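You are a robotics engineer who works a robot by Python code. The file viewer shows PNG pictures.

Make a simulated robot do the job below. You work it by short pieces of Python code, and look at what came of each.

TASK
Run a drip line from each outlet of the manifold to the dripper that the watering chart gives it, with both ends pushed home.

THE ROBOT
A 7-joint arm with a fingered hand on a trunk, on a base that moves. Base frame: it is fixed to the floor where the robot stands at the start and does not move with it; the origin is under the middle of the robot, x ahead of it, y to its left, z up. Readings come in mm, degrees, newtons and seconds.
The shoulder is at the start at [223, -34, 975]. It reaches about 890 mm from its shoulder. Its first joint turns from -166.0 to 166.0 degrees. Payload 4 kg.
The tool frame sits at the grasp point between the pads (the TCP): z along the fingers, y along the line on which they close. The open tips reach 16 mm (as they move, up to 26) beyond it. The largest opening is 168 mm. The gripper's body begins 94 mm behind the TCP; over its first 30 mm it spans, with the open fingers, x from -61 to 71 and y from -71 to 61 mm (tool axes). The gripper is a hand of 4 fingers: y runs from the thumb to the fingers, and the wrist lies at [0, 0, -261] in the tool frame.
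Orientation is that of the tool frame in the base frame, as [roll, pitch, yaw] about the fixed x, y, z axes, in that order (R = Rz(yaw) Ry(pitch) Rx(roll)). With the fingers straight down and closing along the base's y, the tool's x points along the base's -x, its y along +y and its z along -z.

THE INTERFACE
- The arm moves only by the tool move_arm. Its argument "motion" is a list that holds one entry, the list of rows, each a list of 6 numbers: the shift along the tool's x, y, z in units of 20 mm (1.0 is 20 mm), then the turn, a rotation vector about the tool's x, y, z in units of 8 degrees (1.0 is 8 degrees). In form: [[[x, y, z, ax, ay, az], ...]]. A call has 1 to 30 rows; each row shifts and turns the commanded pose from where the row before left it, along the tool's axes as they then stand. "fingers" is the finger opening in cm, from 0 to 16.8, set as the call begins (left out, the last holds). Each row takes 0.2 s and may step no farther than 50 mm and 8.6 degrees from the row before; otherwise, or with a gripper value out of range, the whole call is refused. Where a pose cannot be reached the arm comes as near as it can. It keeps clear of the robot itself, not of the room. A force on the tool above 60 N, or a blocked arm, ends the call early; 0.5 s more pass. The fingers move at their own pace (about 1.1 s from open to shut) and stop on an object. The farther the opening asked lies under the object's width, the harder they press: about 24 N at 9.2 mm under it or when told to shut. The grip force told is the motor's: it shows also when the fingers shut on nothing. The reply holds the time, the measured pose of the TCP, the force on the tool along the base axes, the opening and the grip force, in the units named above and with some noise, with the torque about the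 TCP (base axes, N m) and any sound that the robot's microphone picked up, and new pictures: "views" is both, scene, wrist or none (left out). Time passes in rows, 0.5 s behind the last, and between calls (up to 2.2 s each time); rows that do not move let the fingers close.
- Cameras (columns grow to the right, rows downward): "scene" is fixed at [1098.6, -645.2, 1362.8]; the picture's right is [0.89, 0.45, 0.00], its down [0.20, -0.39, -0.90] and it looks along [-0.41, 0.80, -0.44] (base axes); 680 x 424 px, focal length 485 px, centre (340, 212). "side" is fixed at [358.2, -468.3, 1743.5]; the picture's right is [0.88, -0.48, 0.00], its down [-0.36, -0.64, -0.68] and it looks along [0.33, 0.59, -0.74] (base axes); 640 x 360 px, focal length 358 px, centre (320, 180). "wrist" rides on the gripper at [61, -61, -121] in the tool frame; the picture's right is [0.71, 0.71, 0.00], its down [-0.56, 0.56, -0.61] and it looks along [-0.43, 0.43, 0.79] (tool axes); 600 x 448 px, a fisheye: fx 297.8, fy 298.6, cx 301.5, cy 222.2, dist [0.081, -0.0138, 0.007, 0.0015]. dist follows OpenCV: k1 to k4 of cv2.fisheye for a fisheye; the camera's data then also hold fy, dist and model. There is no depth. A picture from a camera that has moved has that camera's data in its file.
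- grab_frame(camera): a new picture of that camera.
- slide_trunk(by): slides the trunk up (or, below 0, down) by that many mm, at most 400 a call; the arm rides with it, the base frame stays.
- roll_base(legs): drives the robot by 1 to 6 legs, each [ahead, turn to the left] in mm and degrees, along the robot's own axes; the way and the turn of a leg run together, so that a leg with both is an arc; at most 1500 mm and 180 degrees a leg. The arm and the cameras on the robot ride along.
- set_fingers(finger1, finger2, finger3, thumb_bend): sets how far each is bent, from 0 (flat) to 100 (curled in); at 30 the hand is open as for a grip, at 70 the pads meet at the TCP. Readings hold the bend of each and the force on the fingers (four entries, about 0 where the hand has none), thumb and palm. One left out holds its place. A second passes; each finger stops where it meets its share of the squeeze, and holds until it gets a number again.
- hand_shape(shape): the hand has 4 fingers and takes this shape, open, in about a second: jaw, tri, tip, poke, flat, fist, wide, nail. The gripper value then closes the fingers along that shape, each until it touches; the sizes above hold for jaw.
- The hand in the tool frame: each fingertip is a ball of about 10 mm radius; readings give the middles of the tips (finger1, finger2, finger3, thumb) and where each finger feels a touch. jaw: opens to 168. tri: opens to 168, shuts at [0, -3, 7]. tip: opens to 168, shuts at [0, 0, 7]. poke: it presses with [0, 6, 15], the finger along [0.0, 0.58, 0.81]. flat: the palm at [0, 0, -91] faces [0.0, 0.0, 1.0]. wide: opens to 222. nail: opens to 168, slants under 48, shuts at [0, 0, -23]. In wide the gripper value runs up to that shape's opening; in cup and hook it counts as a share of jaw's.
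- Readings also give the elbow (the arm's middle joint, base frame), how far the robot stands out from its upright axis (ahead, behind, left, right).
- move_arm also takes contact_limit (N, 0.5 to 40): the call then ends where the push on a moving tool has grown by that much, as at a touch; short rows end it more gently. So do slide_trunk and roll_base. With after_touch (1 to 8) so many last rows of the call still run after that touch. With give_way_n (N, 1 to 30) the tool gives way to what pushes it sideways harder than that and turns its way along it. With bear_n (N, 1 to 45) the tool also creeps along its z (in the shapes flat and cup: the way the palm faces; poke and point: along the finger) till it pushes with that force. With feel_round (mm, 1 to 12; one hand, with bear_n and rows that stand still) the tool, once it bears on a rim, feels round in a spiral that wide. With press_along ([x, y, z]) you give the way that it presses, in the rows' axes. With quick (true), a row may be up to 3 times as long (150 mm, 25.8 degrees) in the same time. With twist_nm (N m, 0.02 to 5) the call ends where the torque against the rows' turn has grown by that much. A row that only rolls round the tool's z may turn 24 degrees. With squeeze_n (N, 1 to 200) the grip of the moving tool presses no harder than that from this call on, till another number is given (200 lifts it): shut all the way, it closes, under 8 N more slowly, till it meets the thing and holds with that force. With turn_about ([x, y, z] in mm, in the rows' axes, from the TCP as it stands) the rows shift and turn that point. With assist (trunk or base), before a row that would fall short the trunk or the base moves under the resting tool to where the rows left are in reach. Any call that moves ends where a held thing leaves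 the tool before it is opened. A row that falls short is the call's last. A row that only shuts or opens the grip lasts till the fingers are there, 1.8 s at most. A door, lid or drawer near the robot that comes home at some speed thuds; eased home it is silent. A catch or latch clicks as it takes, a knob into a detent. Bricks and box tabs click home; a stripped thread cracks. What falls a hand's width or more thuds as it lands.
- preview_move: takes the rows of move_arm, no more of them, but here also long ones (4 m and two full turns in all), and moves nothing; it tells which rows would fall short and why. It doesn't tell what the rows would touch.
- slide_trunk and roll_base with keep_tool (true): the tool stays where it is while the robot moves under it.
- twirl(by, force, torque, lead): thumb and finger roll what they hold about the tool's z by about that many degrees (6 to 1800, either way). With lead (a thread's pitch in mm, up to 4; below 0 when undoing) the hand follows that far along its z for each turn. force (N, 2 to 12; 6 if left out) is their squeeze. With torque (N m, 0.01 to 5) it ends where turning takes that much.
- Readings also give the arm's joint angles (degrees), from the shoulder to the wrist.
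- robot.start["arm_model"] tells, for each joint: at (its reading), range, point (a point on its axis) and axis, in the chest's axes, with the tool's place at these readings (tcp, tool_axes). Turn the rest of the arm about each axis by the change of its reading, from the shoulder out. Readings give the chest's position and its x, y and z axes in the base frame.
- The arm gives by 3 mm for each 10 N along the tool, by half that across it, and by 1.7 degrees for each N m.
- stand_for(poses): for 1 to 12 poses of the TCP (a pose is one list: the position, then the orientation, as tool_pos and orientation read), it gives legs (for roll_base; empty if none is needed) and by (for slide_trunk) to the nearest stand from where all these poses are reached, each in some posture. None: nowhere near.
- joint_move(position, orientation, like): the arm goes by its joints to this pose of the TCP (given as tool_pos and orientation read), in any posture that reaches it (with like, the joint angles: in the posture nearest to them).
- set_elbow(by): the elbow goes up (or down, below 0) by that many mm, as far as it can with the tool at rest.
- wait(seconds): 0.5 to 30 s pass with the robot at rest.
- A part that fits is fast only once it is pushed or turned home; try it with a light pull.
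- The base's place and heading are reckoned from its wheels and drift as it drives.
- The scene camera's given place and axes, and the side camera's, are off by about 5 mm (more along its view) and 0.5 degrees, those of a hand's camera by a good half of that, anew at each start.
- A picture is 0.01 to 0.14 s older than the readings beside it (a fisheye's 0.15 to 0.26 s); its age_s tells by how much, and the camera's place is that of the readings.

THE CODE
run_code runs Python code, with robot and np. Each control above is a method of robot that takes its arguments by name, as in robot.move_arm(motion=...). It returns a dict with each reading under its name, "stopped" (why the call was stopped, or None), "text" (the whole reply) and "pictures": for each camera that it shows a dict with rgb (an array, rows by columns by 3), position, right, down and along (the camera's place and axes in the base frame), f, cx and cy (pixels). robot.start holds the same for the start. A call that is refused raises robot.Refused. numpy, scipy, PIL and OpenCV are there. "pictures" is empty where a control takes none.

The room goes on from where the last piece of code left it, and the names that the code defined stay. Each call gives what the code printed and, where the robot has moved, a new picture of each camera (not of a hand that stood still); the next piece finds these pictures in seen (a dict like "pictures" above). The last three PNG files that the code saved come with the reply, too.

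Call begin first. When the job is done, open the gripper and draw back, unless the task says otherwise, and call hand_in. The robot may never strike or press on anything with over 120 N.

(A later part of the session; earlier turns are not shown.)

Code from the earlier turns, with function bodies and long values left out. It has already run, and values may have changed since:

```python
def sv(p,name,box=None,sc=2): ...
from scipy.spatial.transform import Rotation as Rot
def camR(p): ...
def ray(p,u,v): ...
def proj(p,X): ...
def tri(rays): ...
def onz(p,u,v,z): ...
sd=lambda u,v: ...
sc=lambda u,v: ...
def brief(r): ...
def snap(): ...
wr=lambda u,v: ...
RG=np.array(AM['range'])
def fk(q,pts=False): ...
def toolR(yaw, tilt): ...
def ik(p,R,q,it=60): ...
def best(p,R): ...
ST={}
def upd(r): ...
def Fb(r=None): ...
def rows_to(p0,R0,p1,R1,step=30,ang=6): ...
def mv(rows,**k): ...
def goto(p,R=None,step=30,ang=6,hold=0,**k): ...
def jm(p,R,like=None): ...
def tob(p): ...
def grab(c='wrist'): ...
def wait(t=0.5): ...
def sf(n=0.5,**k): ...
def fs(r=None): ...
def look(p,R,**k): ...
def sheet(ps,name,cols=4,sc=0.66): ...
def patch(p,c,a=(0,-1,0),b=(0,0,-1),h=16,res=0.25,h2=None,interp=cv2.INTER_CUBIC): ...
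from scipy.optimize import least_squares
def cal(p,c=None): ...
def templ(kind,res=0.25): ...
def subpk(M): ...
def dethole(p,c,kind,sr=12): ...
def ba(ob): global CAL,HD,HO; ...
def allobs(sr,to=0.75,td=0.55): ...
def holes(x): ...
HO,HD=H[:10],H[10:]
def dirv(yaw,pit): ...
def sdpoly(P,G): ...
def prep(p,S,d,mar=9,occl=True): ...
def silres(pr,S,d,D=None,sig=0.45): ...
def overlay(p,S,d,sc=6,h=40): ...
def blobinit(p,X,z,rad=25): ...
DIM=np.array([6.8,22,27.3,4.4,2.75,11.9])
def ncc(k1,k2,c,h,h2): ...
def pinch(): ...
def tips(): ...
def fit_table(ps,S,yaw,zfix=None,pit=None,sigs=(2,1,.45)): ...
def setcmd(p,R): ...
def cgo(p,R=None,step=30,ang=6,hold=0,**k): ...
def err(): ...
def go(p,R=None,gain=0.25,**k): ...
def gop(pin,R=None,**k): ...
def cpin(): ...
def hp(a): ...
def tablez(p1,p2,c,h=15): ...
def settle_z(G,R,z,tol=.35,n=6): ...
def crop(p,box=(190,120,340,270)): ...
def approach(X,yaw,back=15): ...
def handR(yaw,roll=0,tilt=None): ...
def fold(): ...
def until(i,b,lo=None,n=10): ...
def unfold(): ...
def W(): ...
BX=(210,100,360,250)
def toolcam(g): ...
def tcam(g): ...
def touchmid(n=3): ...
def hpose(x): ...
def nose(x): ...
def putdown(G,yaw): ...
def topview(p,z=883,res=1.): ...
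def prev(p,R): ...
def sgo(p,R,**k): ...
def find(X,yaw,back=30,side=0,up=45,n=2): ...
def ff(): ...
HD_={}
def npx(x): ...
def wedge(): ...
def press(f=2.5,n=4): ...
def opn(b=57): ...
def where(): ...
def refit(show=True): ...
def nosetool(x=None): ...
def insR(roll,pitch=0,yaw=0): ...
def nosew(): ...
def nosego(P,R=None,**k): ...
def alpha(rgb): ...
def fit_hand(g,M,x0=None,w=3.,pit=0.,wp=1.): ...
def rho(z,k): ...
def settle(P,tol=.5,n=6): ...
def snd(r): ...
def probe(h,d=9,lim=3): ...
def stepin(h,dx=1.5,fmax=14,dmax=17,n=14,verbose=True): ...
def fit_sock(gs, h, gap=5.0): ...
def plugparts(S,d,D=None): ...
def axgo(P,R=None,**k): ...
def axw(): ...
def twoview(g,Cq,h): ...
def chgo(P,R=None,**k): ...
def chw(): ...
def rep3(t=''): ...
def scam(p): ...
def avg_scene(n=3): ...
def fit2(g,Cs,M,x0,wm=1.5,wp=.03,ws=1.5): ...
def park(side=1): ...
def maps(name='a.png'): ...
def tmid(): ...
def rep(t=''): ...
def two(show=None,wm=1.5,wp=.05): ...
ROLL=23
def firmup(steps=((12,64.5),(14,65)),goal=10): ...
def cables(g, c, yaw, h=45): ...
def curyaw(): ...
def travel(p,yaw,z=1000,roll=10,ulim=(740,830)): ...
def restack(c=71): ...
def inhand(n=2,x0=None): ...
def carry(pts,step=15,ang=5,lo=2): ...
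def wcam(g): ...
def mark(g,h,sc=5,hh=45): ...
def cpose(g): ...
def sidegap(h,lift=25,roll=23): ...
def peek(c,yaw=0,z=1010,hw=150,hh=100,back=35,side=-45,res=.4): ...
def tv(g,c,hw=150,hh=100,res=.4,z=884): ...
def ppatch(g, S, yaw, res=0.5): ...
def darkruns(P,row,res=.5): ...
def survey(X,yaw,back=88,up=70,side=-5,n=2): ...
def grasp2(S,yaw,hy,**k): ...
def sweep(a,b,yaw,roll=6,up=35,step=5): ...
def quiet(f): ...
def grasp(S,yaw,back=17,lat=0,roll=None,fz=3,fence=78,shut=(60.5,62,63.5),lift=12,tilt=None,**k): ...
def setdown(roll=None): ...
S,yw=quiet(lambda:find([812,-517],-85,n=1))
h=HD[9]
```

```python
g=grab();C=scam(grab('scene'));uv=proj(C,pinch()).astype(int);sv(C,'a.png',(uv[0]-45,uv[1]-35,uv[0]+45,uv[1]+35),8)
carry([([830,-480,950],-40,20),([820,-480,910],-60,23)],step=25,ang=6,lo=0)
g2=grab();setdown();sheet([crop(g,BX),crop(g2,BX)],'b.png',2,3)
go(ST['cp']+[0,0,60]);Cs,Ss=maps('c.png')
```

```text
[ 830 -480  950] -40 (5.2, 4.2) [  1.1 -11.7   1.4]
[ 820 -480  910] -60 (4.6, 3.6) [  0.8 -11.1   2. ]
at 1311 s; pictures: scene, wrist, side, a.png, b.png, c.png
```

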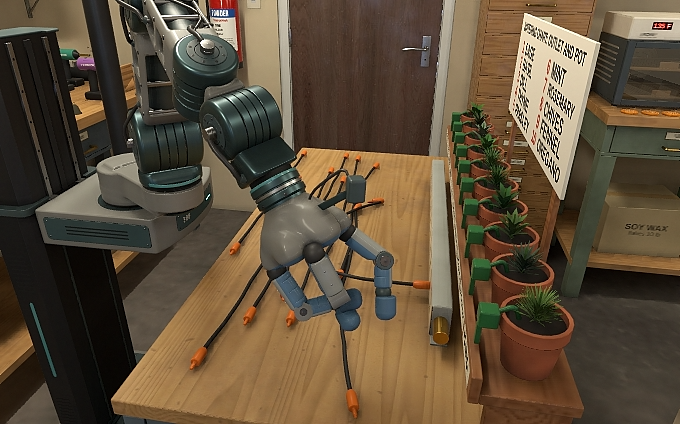

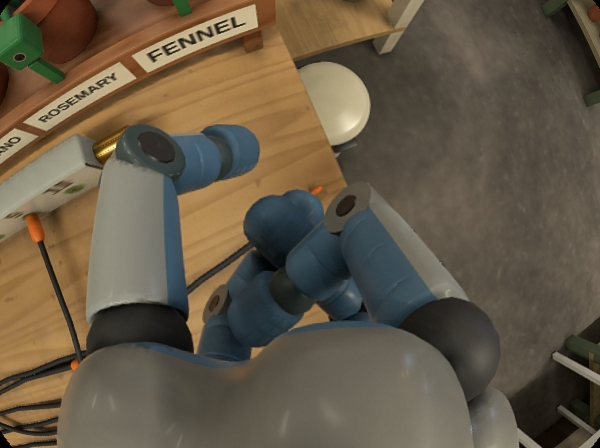

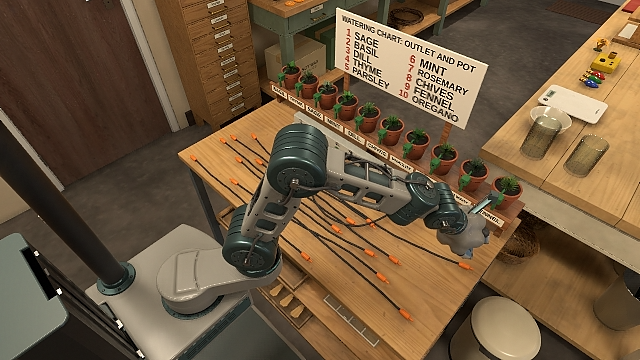

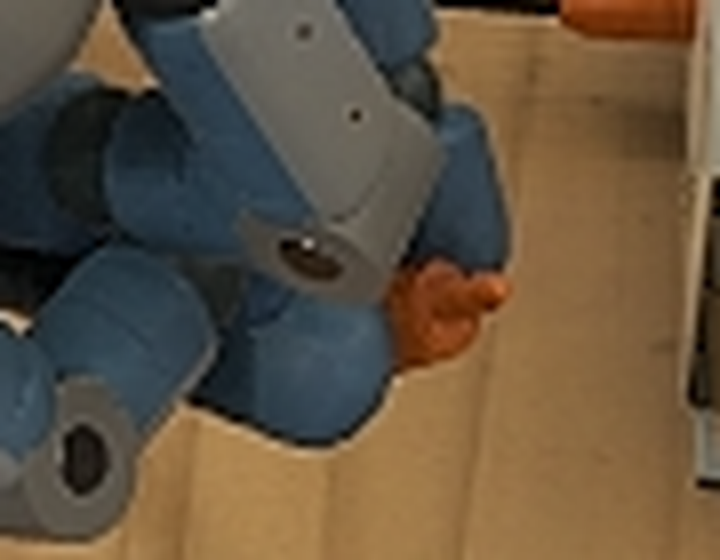

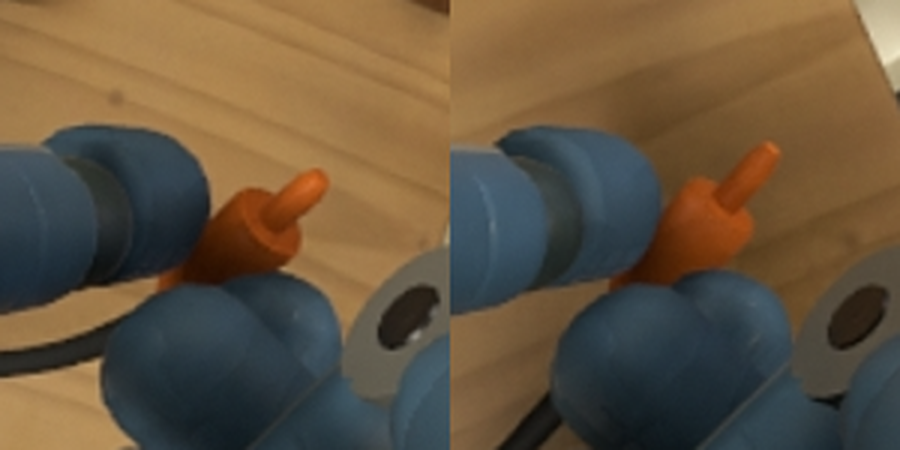

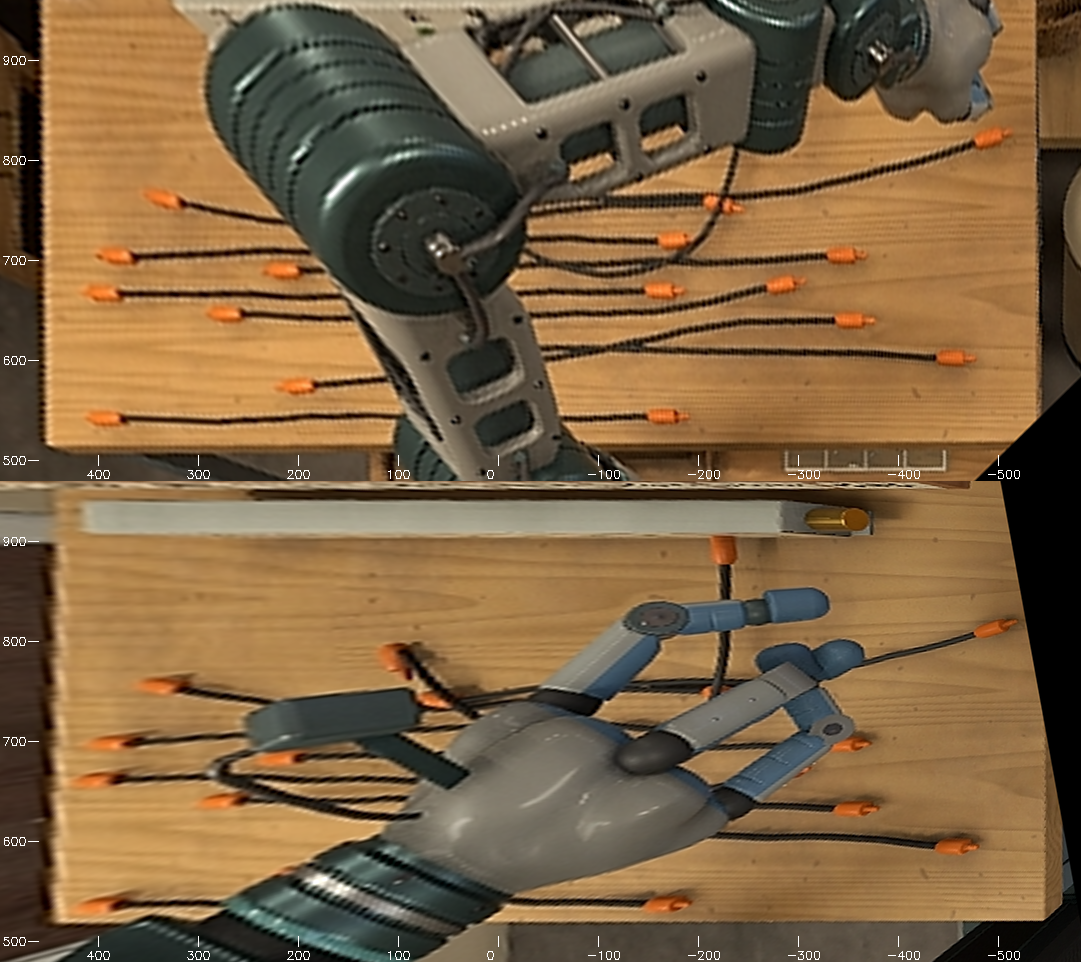

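```python
S,yw,hy=survey([816,-505],-75)
def firm(goal=13,steps=((12,64.2),(14,64.8),(17,65.4),(20,66))):
    for sq,b in steps:
        mv([[0.]*6],squeeze_n=sq);upd(robot.set_fingers(thumb_bend=b));print('firm',b,ff(),tips()[2:].tolist(),tmid())
        if min(ff())>goal or min(ff())<2: break
    return min(ff())>5
ims=[]
def carry(pts,step=15,ang=5,lo=2,log=True):
    for p_,y,ro in pts:
        r=sgo(p_,handR(y,ro),step=step,ang=ang)
        if log: print(np.round(p_),y,ff(),tmid());ims.append(crop(grab(),BX))
        if r['stopped'] or min(ff())<lo: raise Exception('stop in carry '+str(ff()))
if grasp2(S,yw,hy,roll=25,fence=80) and firm(12):
    inhand(2);ims.append(crop(HD_['g'],BX))
    try: carry([([820,-480,925],-60,20),([830,-480,960],-40,12),([850,-475,1000],-15,2),([890,h[1],1021],0,-5)])
    finally: sheet(ims,'a.png',3,2.5)
```

```text
survey [ 815.6 -505.3  886.3] -73.1 0.09 cable {33: np.float64(-1.2), 43: np.float64(-1.5), 53: np.float64(-1.0), 63: np.float64(-0.8), 73: np.float64(-0.2)} hand yaw -73.1
off [ 0.9 -1.8 -3.9 -0.2  0.2 -0. ] [29.4, 19.9, 26.6, 113.2, -6.9, 2.5, 124.1]
fence0 [ 5.8 -0.5 -5.6] down 2.8 (4.2, 0.0) [891.4 895.1] shut 6.6 (3.2, 7.5) [892.5 890.2] up (6.9, 4.9) [[4.7, 0.2, -7.3], [-0.2, -24.8, 5.8]] [100.0, 88.0, 78.0, 63.0]
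firm 64.2 (12.0, 9.4) [[5.3, -0.1, -7.2], [0.4, -23.1, 7.8]] [  0.6 -11.5   1.8]
firm 64.8 (12.0, 9.8) [[5.8, -0.3, -7.4], [0.2, -22.2, 8.2]] [  0.7 -10.4   0.7]
firm 65.4 (0.1, 0.0) [[4.8, 0.0, -7.2], [0.2, -18.7, 5.7]] None
at 1330 s; pictures: scene, wrist, side
```

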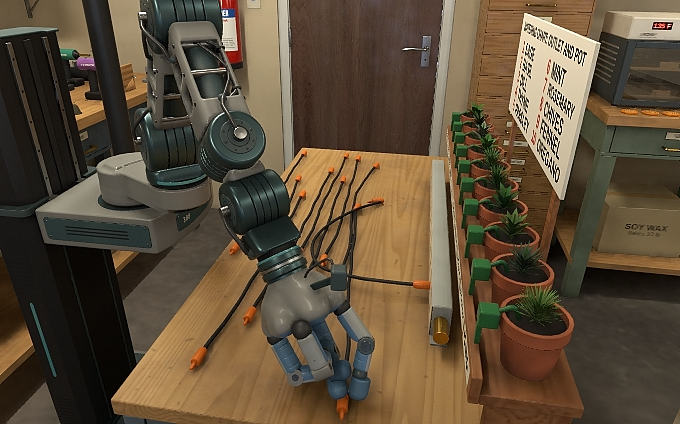

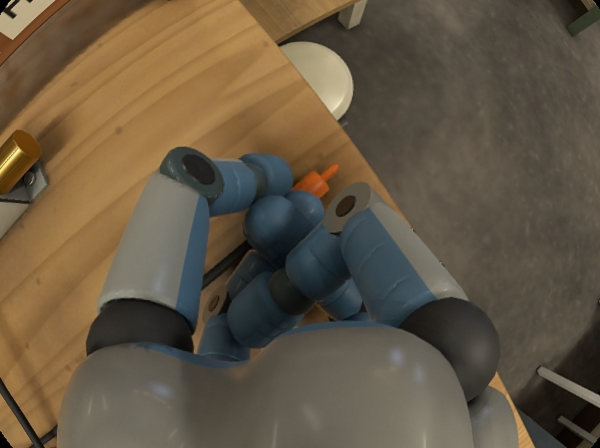

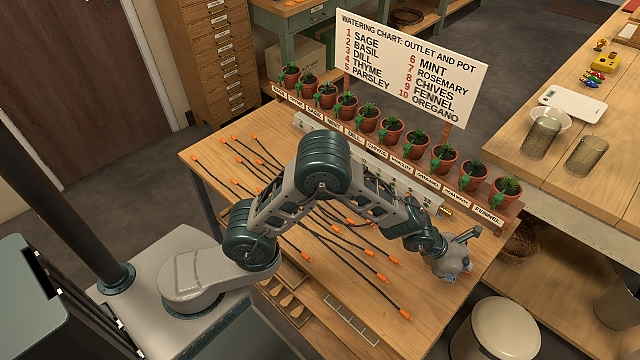

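```python
opn(57);go(ST['cp']+[0,0,40],step=10)
S,yw,hy=survey([806,-505],-85);sv(ST['P'],'b.png',None,1)
def aim(h,roll,x=None,dz=1.,dy=-.5,stand=5):
    # bring the fitted nose before the hole, trusting the commanded pose, with the mean reading error taken out
    R=insR(roll);P=h+[-stand,dy,dz];nt=nosetool()[0];E=[]
    for a in (8,5,2.5,0):
        cgo(P+[-a,0,0]-R@nt-(np.mean(E,0) if E else 0),R,step=8,hold=2);g=grab();p_,R_=cpose(g);c=ST['cp']+ST['cR']@nt
        E+=[nosew()-c,p_+R_@nt-c]
    ST['E']=np.mean(E,0);cgo(P-R@nt-ST['E'],R,hold=1);return g
def cnose(): return ST['cp']+ST['cR']@nosetool()[0]+ST['E']
def mouth(h,fmax=4.3,dmax=4.5,n=14):
    for i in range(n):
        d=cnose()[0]-h[0];F=Fb();lat=np.clip(F[1:]*.35,-.6,.6)*(np.abs(F[1:])>.6)*(d>0)
        r=cgo(ST['cp']+[2 if d<-3 else 1,*lat],hold=3);F=Fb();d=cnose()-h;dep=d[0]+F[0]*.4
        if d[0]>-1: print('  ',d,'depth',round(dep,1),'F',F,ff(),snd(r))
        if -F[0]>fmax or dep>dmax or min(ff())<2: break
    return dep
h=HO[9]
if grasp2(S,yw,hy,roll=25,fence=80):
    ims=[];carry([([812,-470,915],-70,23),([815,-410,920],-40,23),([835,-345,915],-12,23),([858,h[1],906],0,23)],log=False)
    inhand(3);g=aim(h,23);ims.append(mark(g,h));print(ST['E'])
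    dep=mouth(h);ims.append(mark(grab(),h));sheet(ims,'a.png',2,1.2)
```

```text
survey [ 801.1 -512.6  886.3] -83.5 0.11 cable {33: np.float64(0.2), 43: np.float64(0.2), 53: np.float64(0.5), 63: np.float64(1.0), 73: np.float64(1.5)} hand yaw -83.5
fence0 [ 4.9 -0.6 -6.1] down 2.1 (3.6, 0.0) [889.6 892.5] shut 6.0 (2.8, 5.9) [891.5 890.2] up (5.7, 4.1) [[5.2, -0.1, -6.8], [-0.1, -25.5, 6.2]] [100.0, 88.0, 78.0, 62.0]
in hand [-0.5 11.8  4.  -1.7 -0.3 18.4] 0.1 M [ -0.5 -11.   -0. ] nose [29.9 10.9  3.9] ff (5.9, 3.9)
[ 0.4 -0.9  0.5]
   [ 0.  -0.5  1. ] depth -0.1 F [-0.3  0.2  0.1] (4.1, 3.0) []
   [ 1.  -0.5  1. ] depth 0.4 F [-1.6  0.4 -0.2] (3.9, 3.3) []
STOPPED stopped in row 4: the held thing left the tool; the commanded pose is now the measured one
   [ 2.  -0.5  1. ] depth 1.4 F [-1.4  0.5 -0.3] (0.0, 1.0) []
at 1362 s; pictures: scene, wrist, side, b.png, a.png
```

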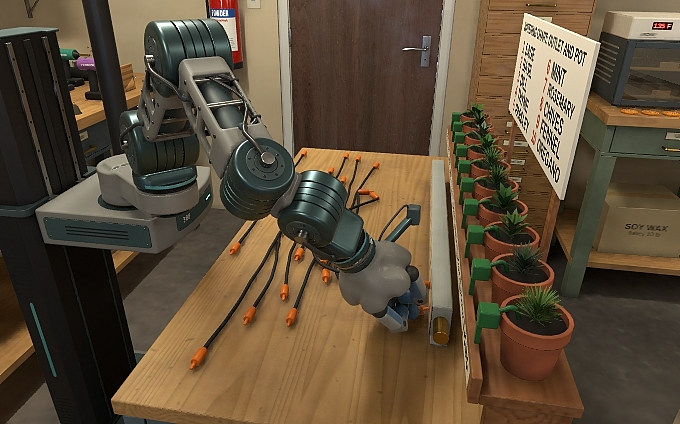

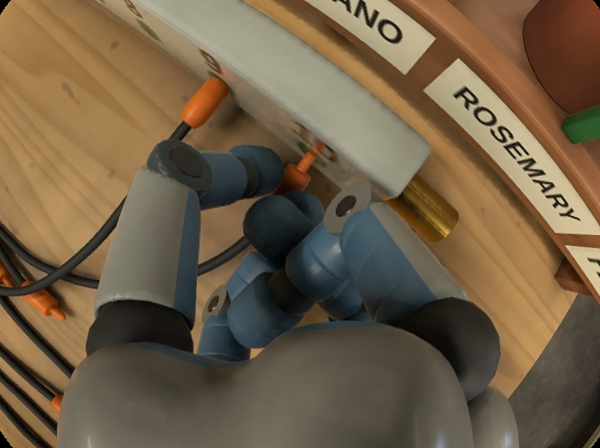

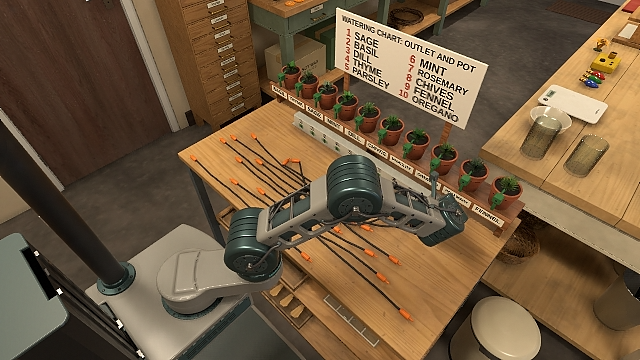

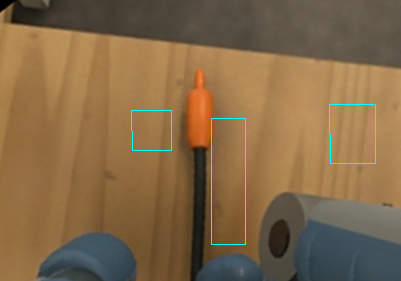

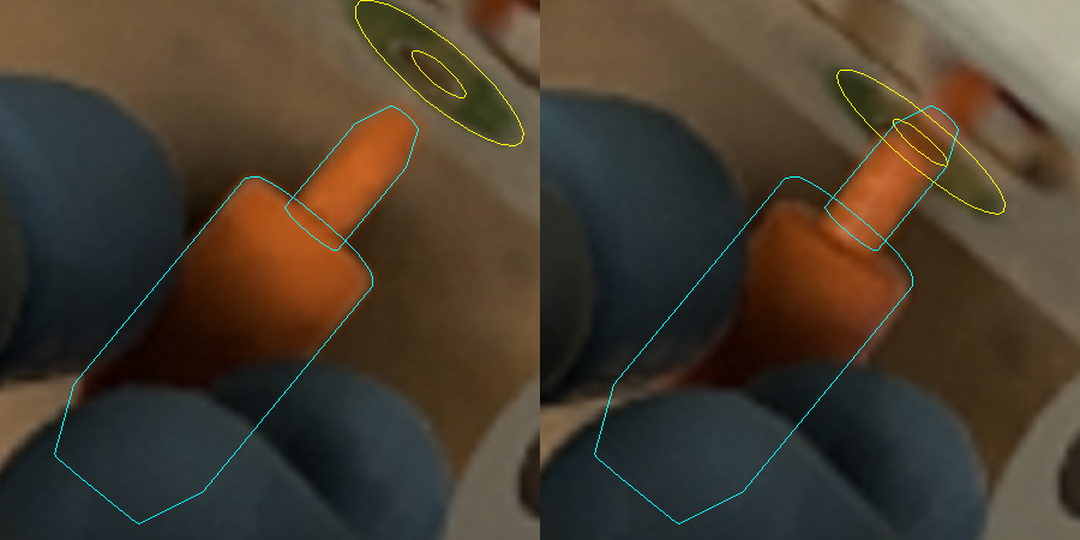

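```python
setcmd(ST['p'],ST['R']);rep3();opn(57);go(ST['cp']+[-12,-3,12],step=5);wait(.5)
g=grab();C=scam(avg_scene())
x,e=fit_table([g],h+[-11,0,-4],0,pit=True,zfix=h[2]-3);print(x,e)
sheet([overlay(wcam(g),h+[-11,0,0],dirv(0,0),5,45),overlay(C,h+[-11,0,0],dirv(0,0),9,25)],'a.png',2,1.3)
```

```text
F [-1.4  0.5 -0.3] [88.0, 78.0, 65.0] ff [0. 0. 1.] tips [[0.6, -17.5, -26.1], [5.2, 0.2, -6.1], [-0.1, -23.5, 8.4]] touch [None, None, [0.5, -15.1, 8.1]]
[ 894.3 -310.4  899.3    2.6   -5. ] 0.10625451465716466
at 1365 s; pictures: scene, wrist, side, a.png
```

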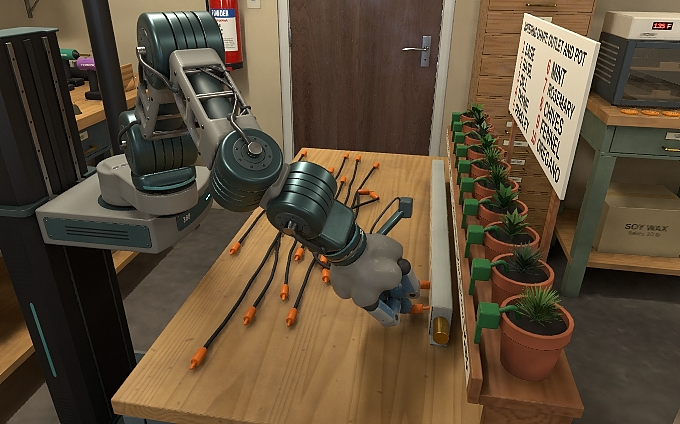

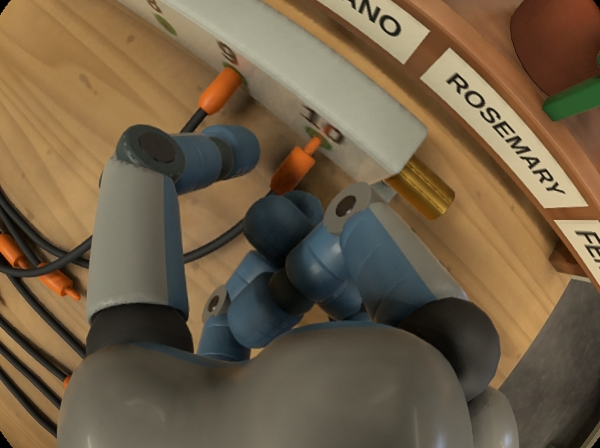

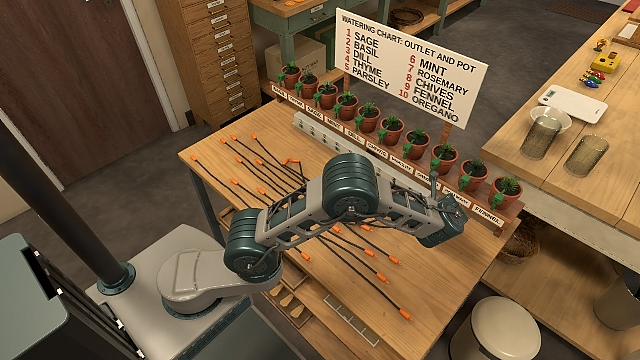

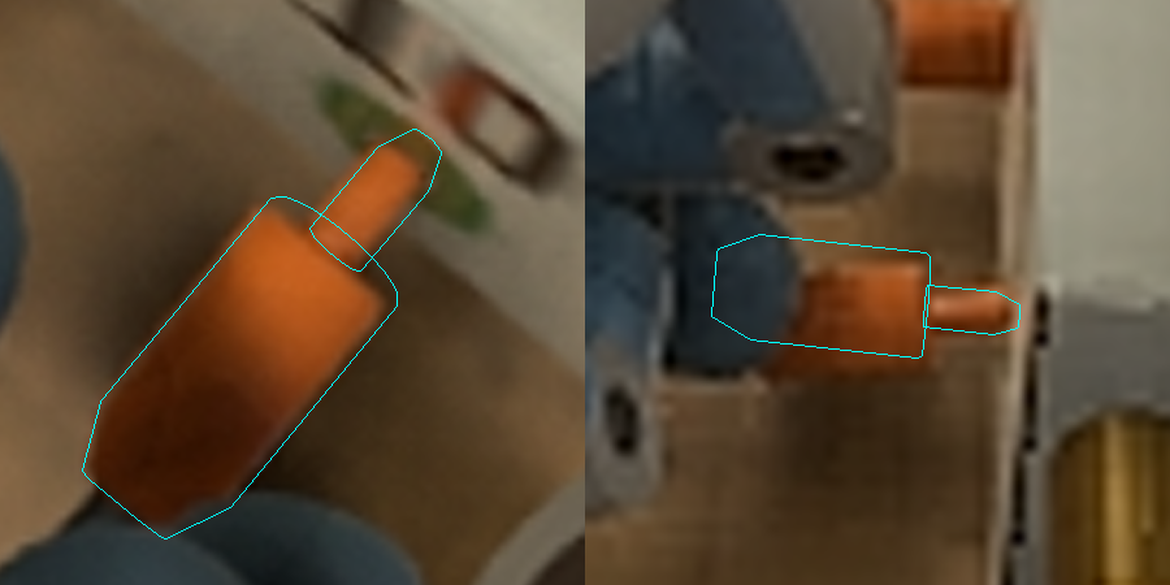

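```python
def fit_mouth(gs,Cs,h,x0=(1.5,0,5),ws=1.,pw=0.):
    # nose axis runs through the hole's centre at the face; unknown: depth of the tip, yaw, pitch; each view may be shifted a little
    def pose(y): d=dirv(y[1],y[2]);return h+(y[0]-DIM[5])*d,d
    cams=[wcam(g) for g in gs]+([scam(Cs)] if Cs else []);y=np.r_[x0,np.zeros(2*len(cams))]
    def shifted(c,s_): return {**c,'cx':c['cx']+s_[0],'cy':c['cy']+s_[1]}
    for sig in (2,1,.5):
        S_,d=pose(y);prs=[]
        for i,c in enumerate(cams):
            p,G,a=prep(shifted(c,y[3+2*i:5+2*i]),S_,d,(10 if sig>1.5 else 5) if c['name']=='wrist' else 4)
            q=proj(p,h-1.5*d);dd=proj(p,h+3*d)-q;k=(G-q)@dd<0;prs.append((c,G[k],a[k]))
        def f(y):
            S_,d=pose(y);o=[y[3:]*.35,[y[2]*pw]]
            for i,(c,G,a) in enumerate(prs): o.append((1 if c['name']=='wrist' else ws*1.5)*silres((shifted(c,y[3+2*i:5+2*i]),G,a),S_,d,None,sig if c['name']=='wrist' else min(sig,.6)))
            return np.concatenate(o)
        o=least_squares(f,y,loss='soft_l1',f_scale=.3);y=o.x
    S_,d=pose(y);ims=[overlay(shifted(c,y[3+2*i:5+2*i]),S_,d,*((5,45) if c['name']=='wrist' else (9,25))) for i,c in enumerate(cams)]
    return y,S_,d,ims
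Cs=avg_scene();y,S_,d_,ims=fit_mouth([g],Cs,h);print(y,S_-h,S_-17*d_-h);sheet(ims,'a.png',2,1.2)
```

```text
[ 0.9  0.8 11.  -1.5 -0.4  0.3  0.1] [-10.8  -0.1  -2.1] [-27.4  -0.4  -5.3]
at 1365 s; pictures: a.png
```

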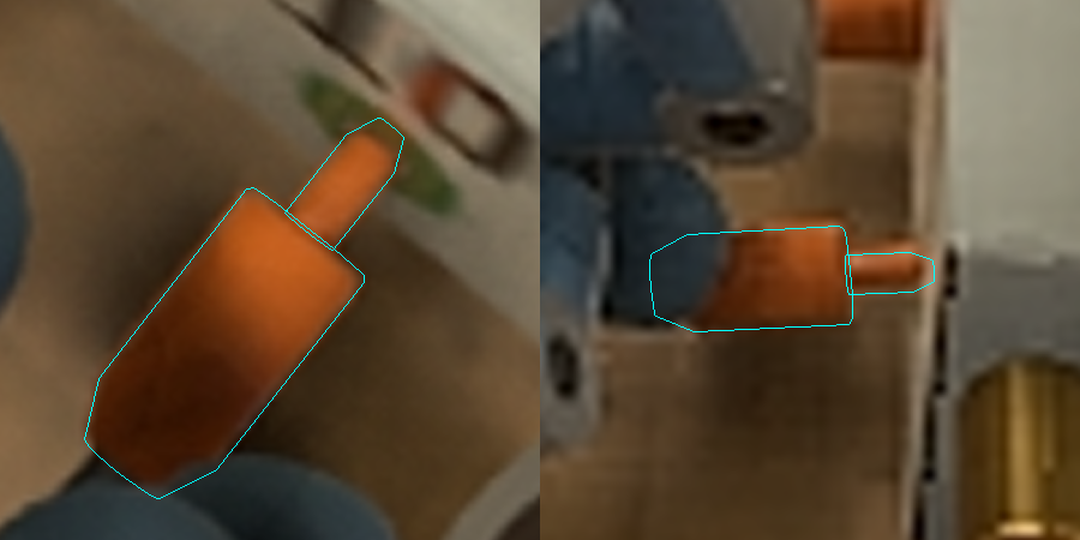

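```python
AX=np.array([.5,-11.9,.5])
def regrasp(G,R,ax=None,fence=77,shut=(60,61.5,62.7),pre=True):
    ax=AX if ax is None else ax;E=ST['E']
    upd(robot.set_fingers(finger3=fence,thumb_bend=57))
    if pre: cgo(G-E-R@(ax+[0,-2.5,14]),R,step=6,ang=4)
    cgo(G-E-R@(ax+[0,-2.5,0]),R,step=4,ang=4);cgo(G-E-R@(ax+[0,-.3,0]),R,step=2,hold=1,squeeze_n=10);print('at',Fb(),ff(),tips()[2])
    for b in shut: upd(robot.set_fingers(thumb_bend=b))
    wait(.5);rep3('shut')
def rotabout(P,Rw,shift=(0,0,0),**k):
    return cgo(P+Rw@(ST['cp']-P)+np.array(shift,float),Rw@ST['cR'],**k)
regrasp(S_-17*d_,handR(0,15,35));g1=grab()
Ry=lambda a:Rot.from_rotvec(np.radians([0,a,0])).as_matrix()
if min(ff())>2:
    rotabout(h-ST['E'],Ry(6),(.7,0,1.5),step=2,ang=2,hold=2);rep3('straight')
g=grab();Cs=avg_scene();y,S_,d_,ims=fit_mouth([g],Cs,h);print(y,S_-h,S_-17*d_-h);sheet(ims,'a.png',2,1.2)
```

```text
at [ 0.2 -0.7 -0.6] (0.3, 0.0) [ 2.2  0.4 -4.7]
shut F [-0.9 -0.3  0. ] [88.0, 77.0, 63.0] ff [0.1 3.2 2.9] tips [[0.6, -17.5, -26.1], [4.6, -0.6, -4.6], [-0.7, -25.0, 6.9]] touch [None, [2.3, -6.8, -4.3], [0.7, -20.2, 2.4]]
straight F [-2.4  0.5 -0.4] [88.0, 77.0, 63.0] ff [0.  3.4 3.1] tips [[0.6, -17.5, -26.1], [4.6, -0.6, -4.6], [-0.7, -25.0, 6.9]] touch [None, [2.0, -6.6, -2.6], [0.9, -19.5, 2.9]]
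[ 2.2 -3.7  3.3 -1.  -0.5 -0.3 -0.4] [-9.7  0.6 -0.6] [-26.6   1.7  -1.5]
at 1374 s; pictures: scene, wrist, side, a.png
```

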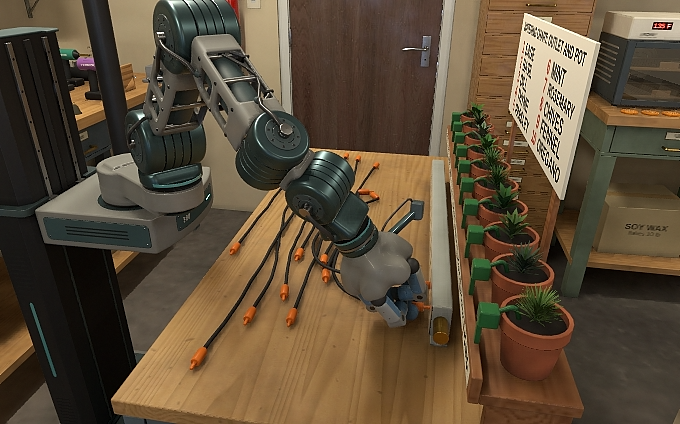

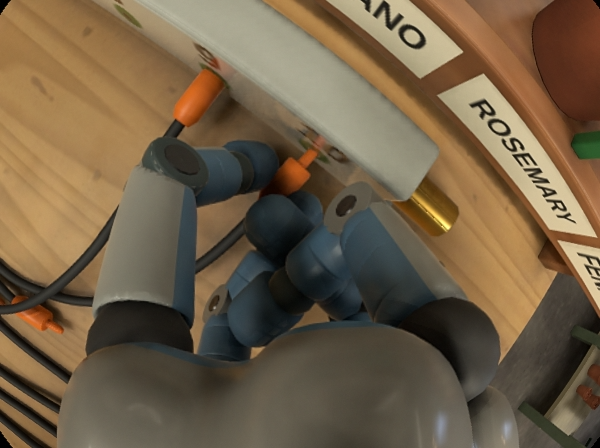

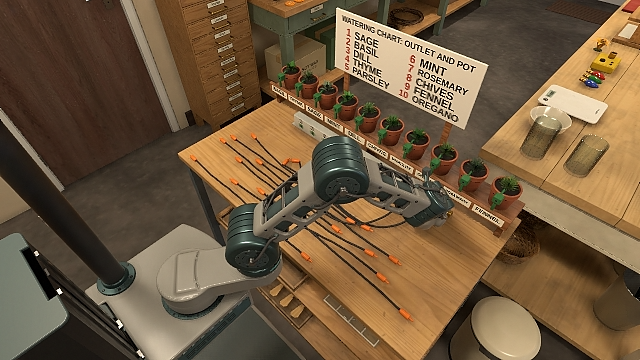

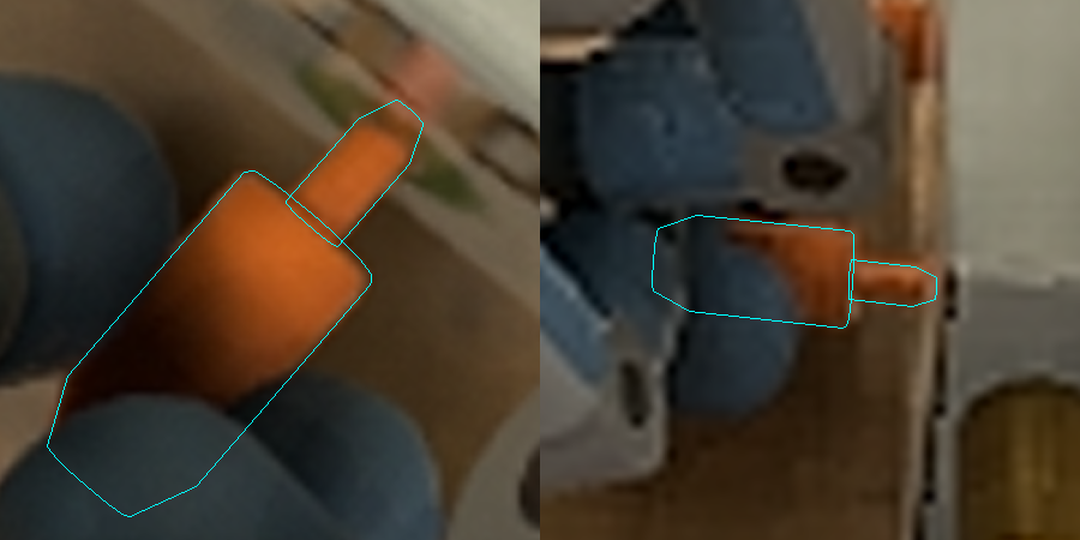

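```python
ok=firm(17,((12,63.7),(16,64.5),(20,65.3),(24,66)))
if ok:
    cgo(ST['cp']+[-25,0,2],step=4);print(ff(),Fb());inhand(3);two();ims=[crop(HD_['g'],BX)];i2=HD_['ims']
    h=HD[9]
    try: carry([([835,-340,935],-5,10),([835,-400,975],-10,3),([850,-450,1005],-5,-3),([890,h[1],1021],0,-5)])
    finally: sheet(ims,'a.png',3,2.5)
    two();sheet(i2+HD_['ims'],'b.png',4,1);print(nosew()-h,ST['R']@nosetool()[1])
```

```text
firm 63.7 (6.4, 6.4) [[4.4, -0.1, -5.3], [0.3, -24.6, 8.9]] [  1.4 -13.1   0.9]
firm 64.5 (1.8, 1.5) [[1.8, 0.0, -3.5], [0.1, -26.6, 7.9]] [  1.7 -13.6   2.3]
at 1377 s; pictures: scene, wrist, side
```

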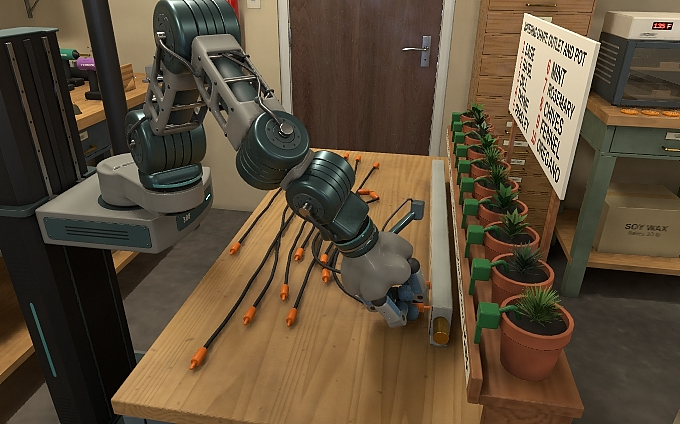

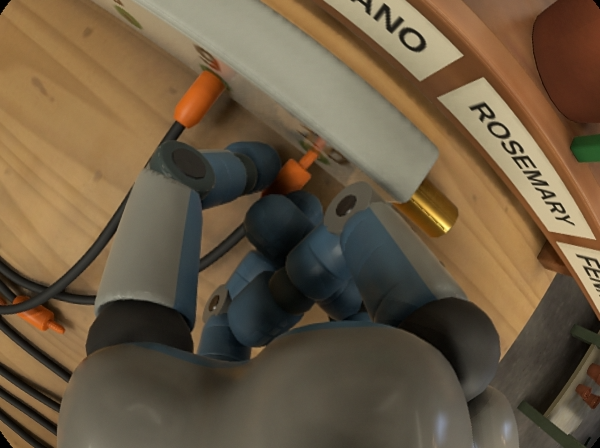

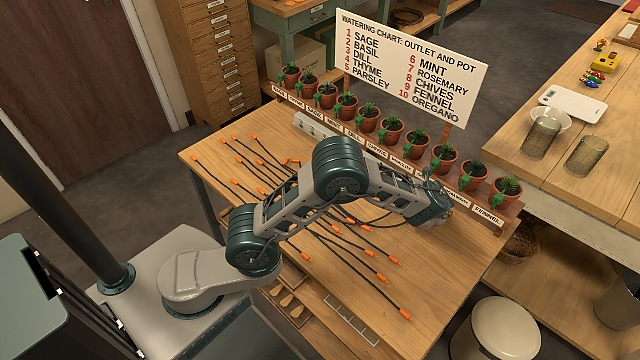

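```python
for i in range(3): wait(.5);rep3()
for b in (64.5,65.5,66.5):
    upd(robot.set_fingers(thumb_bend=b));rep3(str(b));wait(.7);rep3('  ')
    if min(ff())>15: break
print(ST['r']['grip_force'],ST['r']['gripper_width'])
```

```text
F [-0.9 -0.  -0.5] [88.0, 77.0, 64.0] ff [0.  5.  5.3] tips [[0.6, -17.5, -26.1], [3.6, 0.5, -4.1], [-0.2, -24.4, 7.7]] touch [None, [1.7, -7.2, -1.1], [1.3, -19.7, 4.9]]
 F [-1.3  1.1 -0.6] [88.0, 77.0, 65.0] ff [0.1 9.1 9.1] tips [[0.6, -17.5, -26.1], [4.2, -0.5, -5.0], [0.7, -24.4, 8.8]] touch [None, [1.6, -6.0, -2.2], [1.6, -19.1, 5.6]]
 F [-1.3  0.6 -0.7] [88.0, 77.0, 64.0] ff [0.1 9.1 9. ] tips [[0.6, -17.5, -26.1], [4.2, -0.5, -5.0], [0.1, -24.7, 8.0]] touch [None, [1.7, -6.8, -2.2], [1.2, -18.4, 5.1]]
64.5 F [-1.2  0.2 -0.5] [88.0, 77.0, 64.0] ff [0.  9.1 8.9] tips [[0.6, -17.5, -26.1], [4.2, -0.5, -5.0], [0.1, -24.7, 8.0]] touch [None, [2.5, -6.7, -0.8], [1.2, -18.9, 5.6]]
   F [-1.8  0.4 -0.5] [88.0, 77.0, 64.0] ff [0.  9.3 9. ] tips [[0.6, -17.5, -26.1], [4.2, -0.5, -5.0], [0.1, -24.7, 8.0]] touch [None, [2.1, -7.8, -0.8], [1.6, -18.1, 5.0]]
65.5 F [-1.8  0.1 -0.4] [88.0, 77.0, 65.0] ff [ 0.  14.7 14.4] tips [[0.6, -17.5, -26.1], [5.0, 0.0, -4.8], [0.1, -24.7, 8.0]] touch [None, [2.9, -7.0, -0.3], [1.3, -19.2, 5.5]]
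   F [-1.5 -0.2 -0.6] [88.0, 77.0, 65.0] ff [ 0.  14.8 14.4] tips [[0.6, -17.5, -26.1], [5.0, 0.0, -4.8], [0.1, -24.7, 8.0]] touch [None, [2.9, -6.9, -0.7], [0.4, -18.5, 5.5]]
66.5 F [-1.3  0.5 -0.7] [88.0, 77.0, 66.0] ff [ 0.  13.9 14.3] tips [[0.6, -17.5, -26.1], [3.6, 0.0, -4.9], [0.2, -23.1, 8.8]] touch [None, [2.5, -5.7, -0.8], [0.7, -17.9, 6.9]]
   F [-1.7  1.4 -0.1] [88.0, 77.0, 66.0] ff [ 0.  13.8 14.3] tips [[0.6, -17.5, -26.1], [3.6, 0.0, -4.9], [0.2, -23.1, 8.8]] touch [None, [1.5, -5.7, -0.6], [1.0, -17.8, 6.2]]
14.7 57.9
at 1384 s; pictures: scene, wrist, side
```

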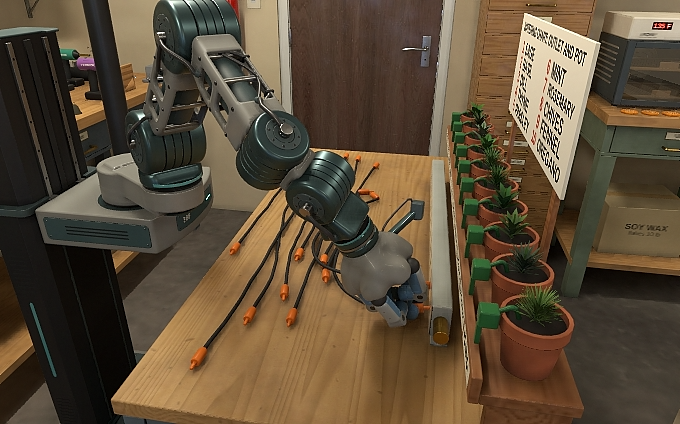

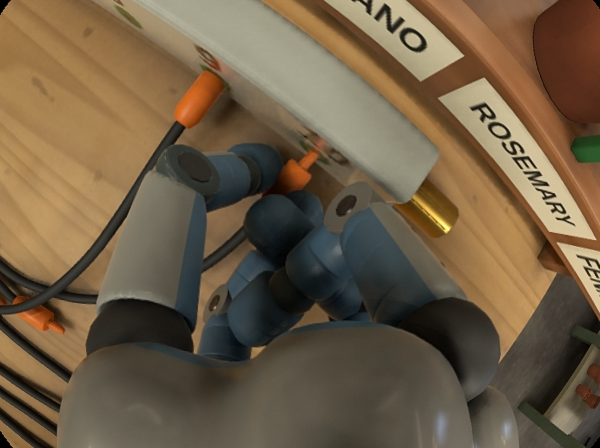

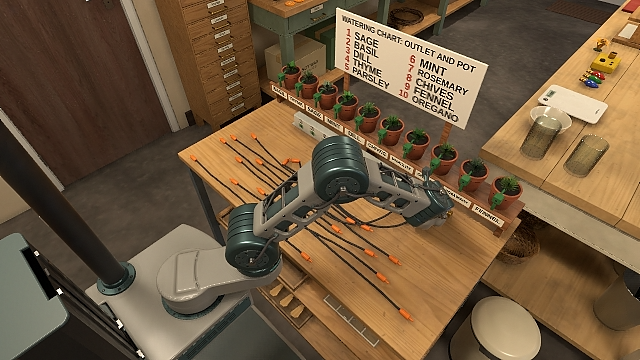

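```python
for i in range(3):
    r=cgo(ST['cp']+[1.2,0,.3],hold=3);print(Fb(),ff(),tmid())
    if Fb()[0]<-4.5: break
cgo(ST['cp']+[-1,0,0],hold=1);opn(57);wait(.5)
g=grab();Cs=avg_scene();y,S_,d_,ims=fit_mouth([g],Cs,h,x0=(4,0,2));print(y,S_-h,S_-17*d_-h)
def regrasp(G,R,ax=None,fence=77,shut=(60,61.5,62.7),pre=True,sq=16):
    ax=AX if ax is None else ax;E=ST['E']
    upd(robot.set_fingers(finger3=fence,thumb_bend=57))
    if pre: cgo(G-E-R@(ax+[0,-2.5,14]),R,step=6,ang=4)
    cgo(G-E-R@(ax+[0,-2.,0]),R,step=4,ang=4,squeeze_n=sq);cgo(G-E-R@(ax+[0,-.3,0]),R,step=2,hold=1);print('at',Fb(),ff(),tips()[2])
    for b in shut: upd(robot.set_fingers(thumb_bend=b));rep3(str(b))
    wait(.5);rep3('shut')
regrasp(S_-17*d_,handR(0,15,30+y[2]),ax=np.array([.5,-13,-2.]),shut=(60,62,63.5,65),pre=False)
g=grab();sheet(ims+[overlay(wcam(g),S_,d_,5,45)],'a.png',3,1.)
```

```text
[-2.3  0.6 -0.3] (14.2, 14.5) [  1.9 -11.9   2.6]
[-4.   1.7 -0.4] (13.0, 13.2) [  0.7 -11.5   2.2]
[-6.8  2.2 -1.2] (13.3, 13.9) [  1.  -11.2   2.6]
[ 3.  -4.7  5.5 -2.3 -1.  -0.   0.7] [-8.8  0.7 -0.9] [-25.7   2.1  -2.5]
at [-0.  -0.1 -0.2] (0.5, 0.0) [ 2.8  0.1 -4.1]
60 F [-0.4 -0.3 -0.4] [88.0, 77.0, 60.0] ff [0.1 0.6 0.1] tips [[0.6, -17.5, -26.1], [4.3, -0.4, -3.4], [0.2, -31.6, 6.1]] touch [None, [3.3, -8.2, -3.4], None]
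62 F [-0.7 -0.2 -0. ] [88.0, 77.0, 63.0] ff [0.  3.  2.6] tips [[0.6, -17.5, -26.1], [3.9, 0.0, -4.2], [0.2, -25.5, 7.5]] touch [None, [3.6, -7.7, -3.0], [1.1, -20.1, 2.0]]
63.5 F [-0.2  0.1 -0.2] [88.0, 77.0, 64.0] ff [0.  5.4 5.1] tips [[0.6, -17.5, -26.1], [3.8, 0.1, -4.6], [0.2, -24.7, 7.9]] touch [None, [2.8, -7.3, -4.3], [0.3, -20.1, 1.8]]
65 F [-1.   0.1 -0. ] [88.0, 77.0, 65.0] ff [ 0.1 15.2 14.4] tips [[0.6, -17.5, -26.1], [5.3, -0.1, -4.4], [0.3, -21.8, 8.3]] touch [None, [4.1, -6.9, -2.2], [0.6, -18.5, 2.3]]
shut F [-1.4  0.   0.3] [88.0, 77.0, 65.0] ff [ 0.  15.4 14.5] tips [[0.6, -17.5, -26.1], [5.3, -0.1, -4.4], [0.3, -21.8, 8.3]] touch [None, [4.1, -7.7, -2.9], [1.0, -19.2, 2.3]]
at 1397 s; pictures: scene, wrist, side, a.png
```

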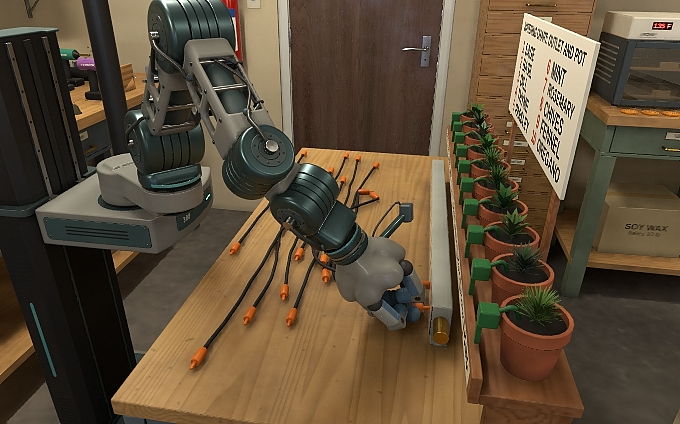

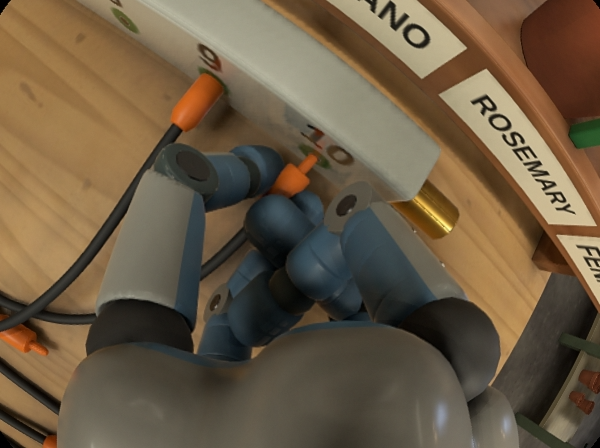

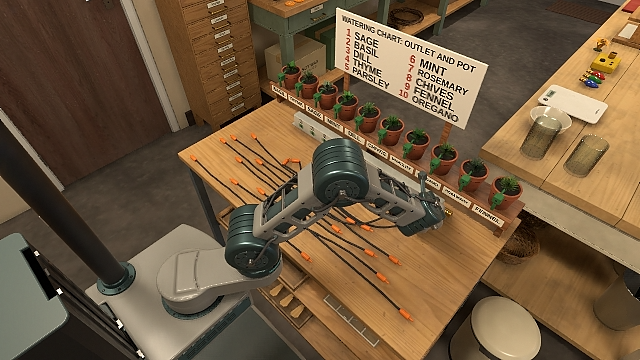

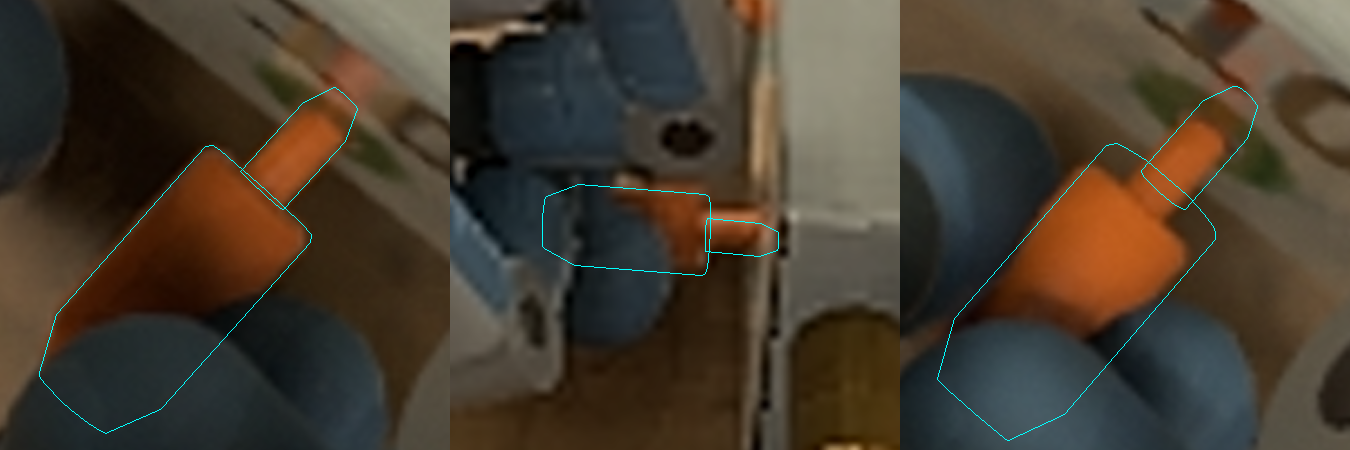

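```python
cgo(ST['cp']+[-25,0,2],step=4);print(ff(),Fb());inhand(3);two();ims=[crop(HD_['g'],BX)];i2=HD_['ims']
h=HD[9]
try: carry([([835,-340,935],-5,10),([835,-400,975],-10,3),([850,-450,1005],-5,-3),([890,h[1],1021],0,-5)])
finally: sheet(ims,'a.png',3,2.5)
two();sheet(i2+HD_['ims'],'b.png',4,1);print(nosew()-h,ST['R']@nosetool()[1])
```

```text
(11.9, 11.3) [-0.1  0.7  0.4]
in hand [ 0.4 10.4  7.2 -4.3  0.  15.1] 0.13 M [  1.6 -12.7  -1.9] nose [27.4  8.4  7.2] ff (11.5, 10.5)
two [ 0.1 10.5  7.1 -4.3  0.5 15.4] 0.15 nose [27.3  8.4  7.3] M [  1.2 -12.6  -2. ] ff (11.4, 10.5)
STOPPED stopped in row 4: the held thing left the tool; the commanded pose is now the measured one
[ 835 -340  935] -5 (0.3, 0.3) [  2.3 -12.2  -7.4]
Traceback (most recent call last):
  File "code109", line 3, in <module>
    try: carry([([835,-340,935],-5,10),([835,-400,975],-10,3),([850,-450,1005],-5,-3),([890,h[1],1021],0,-5)])
         ~~~~~^^^^^^^^^^^^^^^^^^^^^^^^^^^^^^^^^^^^^^^^^^^^^^^^^^^^^^^^^^^^^^^^^^^^^^^^^^^^^^^^^^^^^^^^^^^^^^^^
  File "code101", line 12, in carry
    if r['stopped'] or min(ff())<lo: raise Exception('stop in carry '+str(ff()))
                                     ^^^^^^^^^^^^^^^^^^^^^^^^^^^^^^^^^^^^^^^^^^^
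Exception: stop in carry (0.3, 0.3)
at 1404 s; pictures: scene, wrist, side, a.png
```

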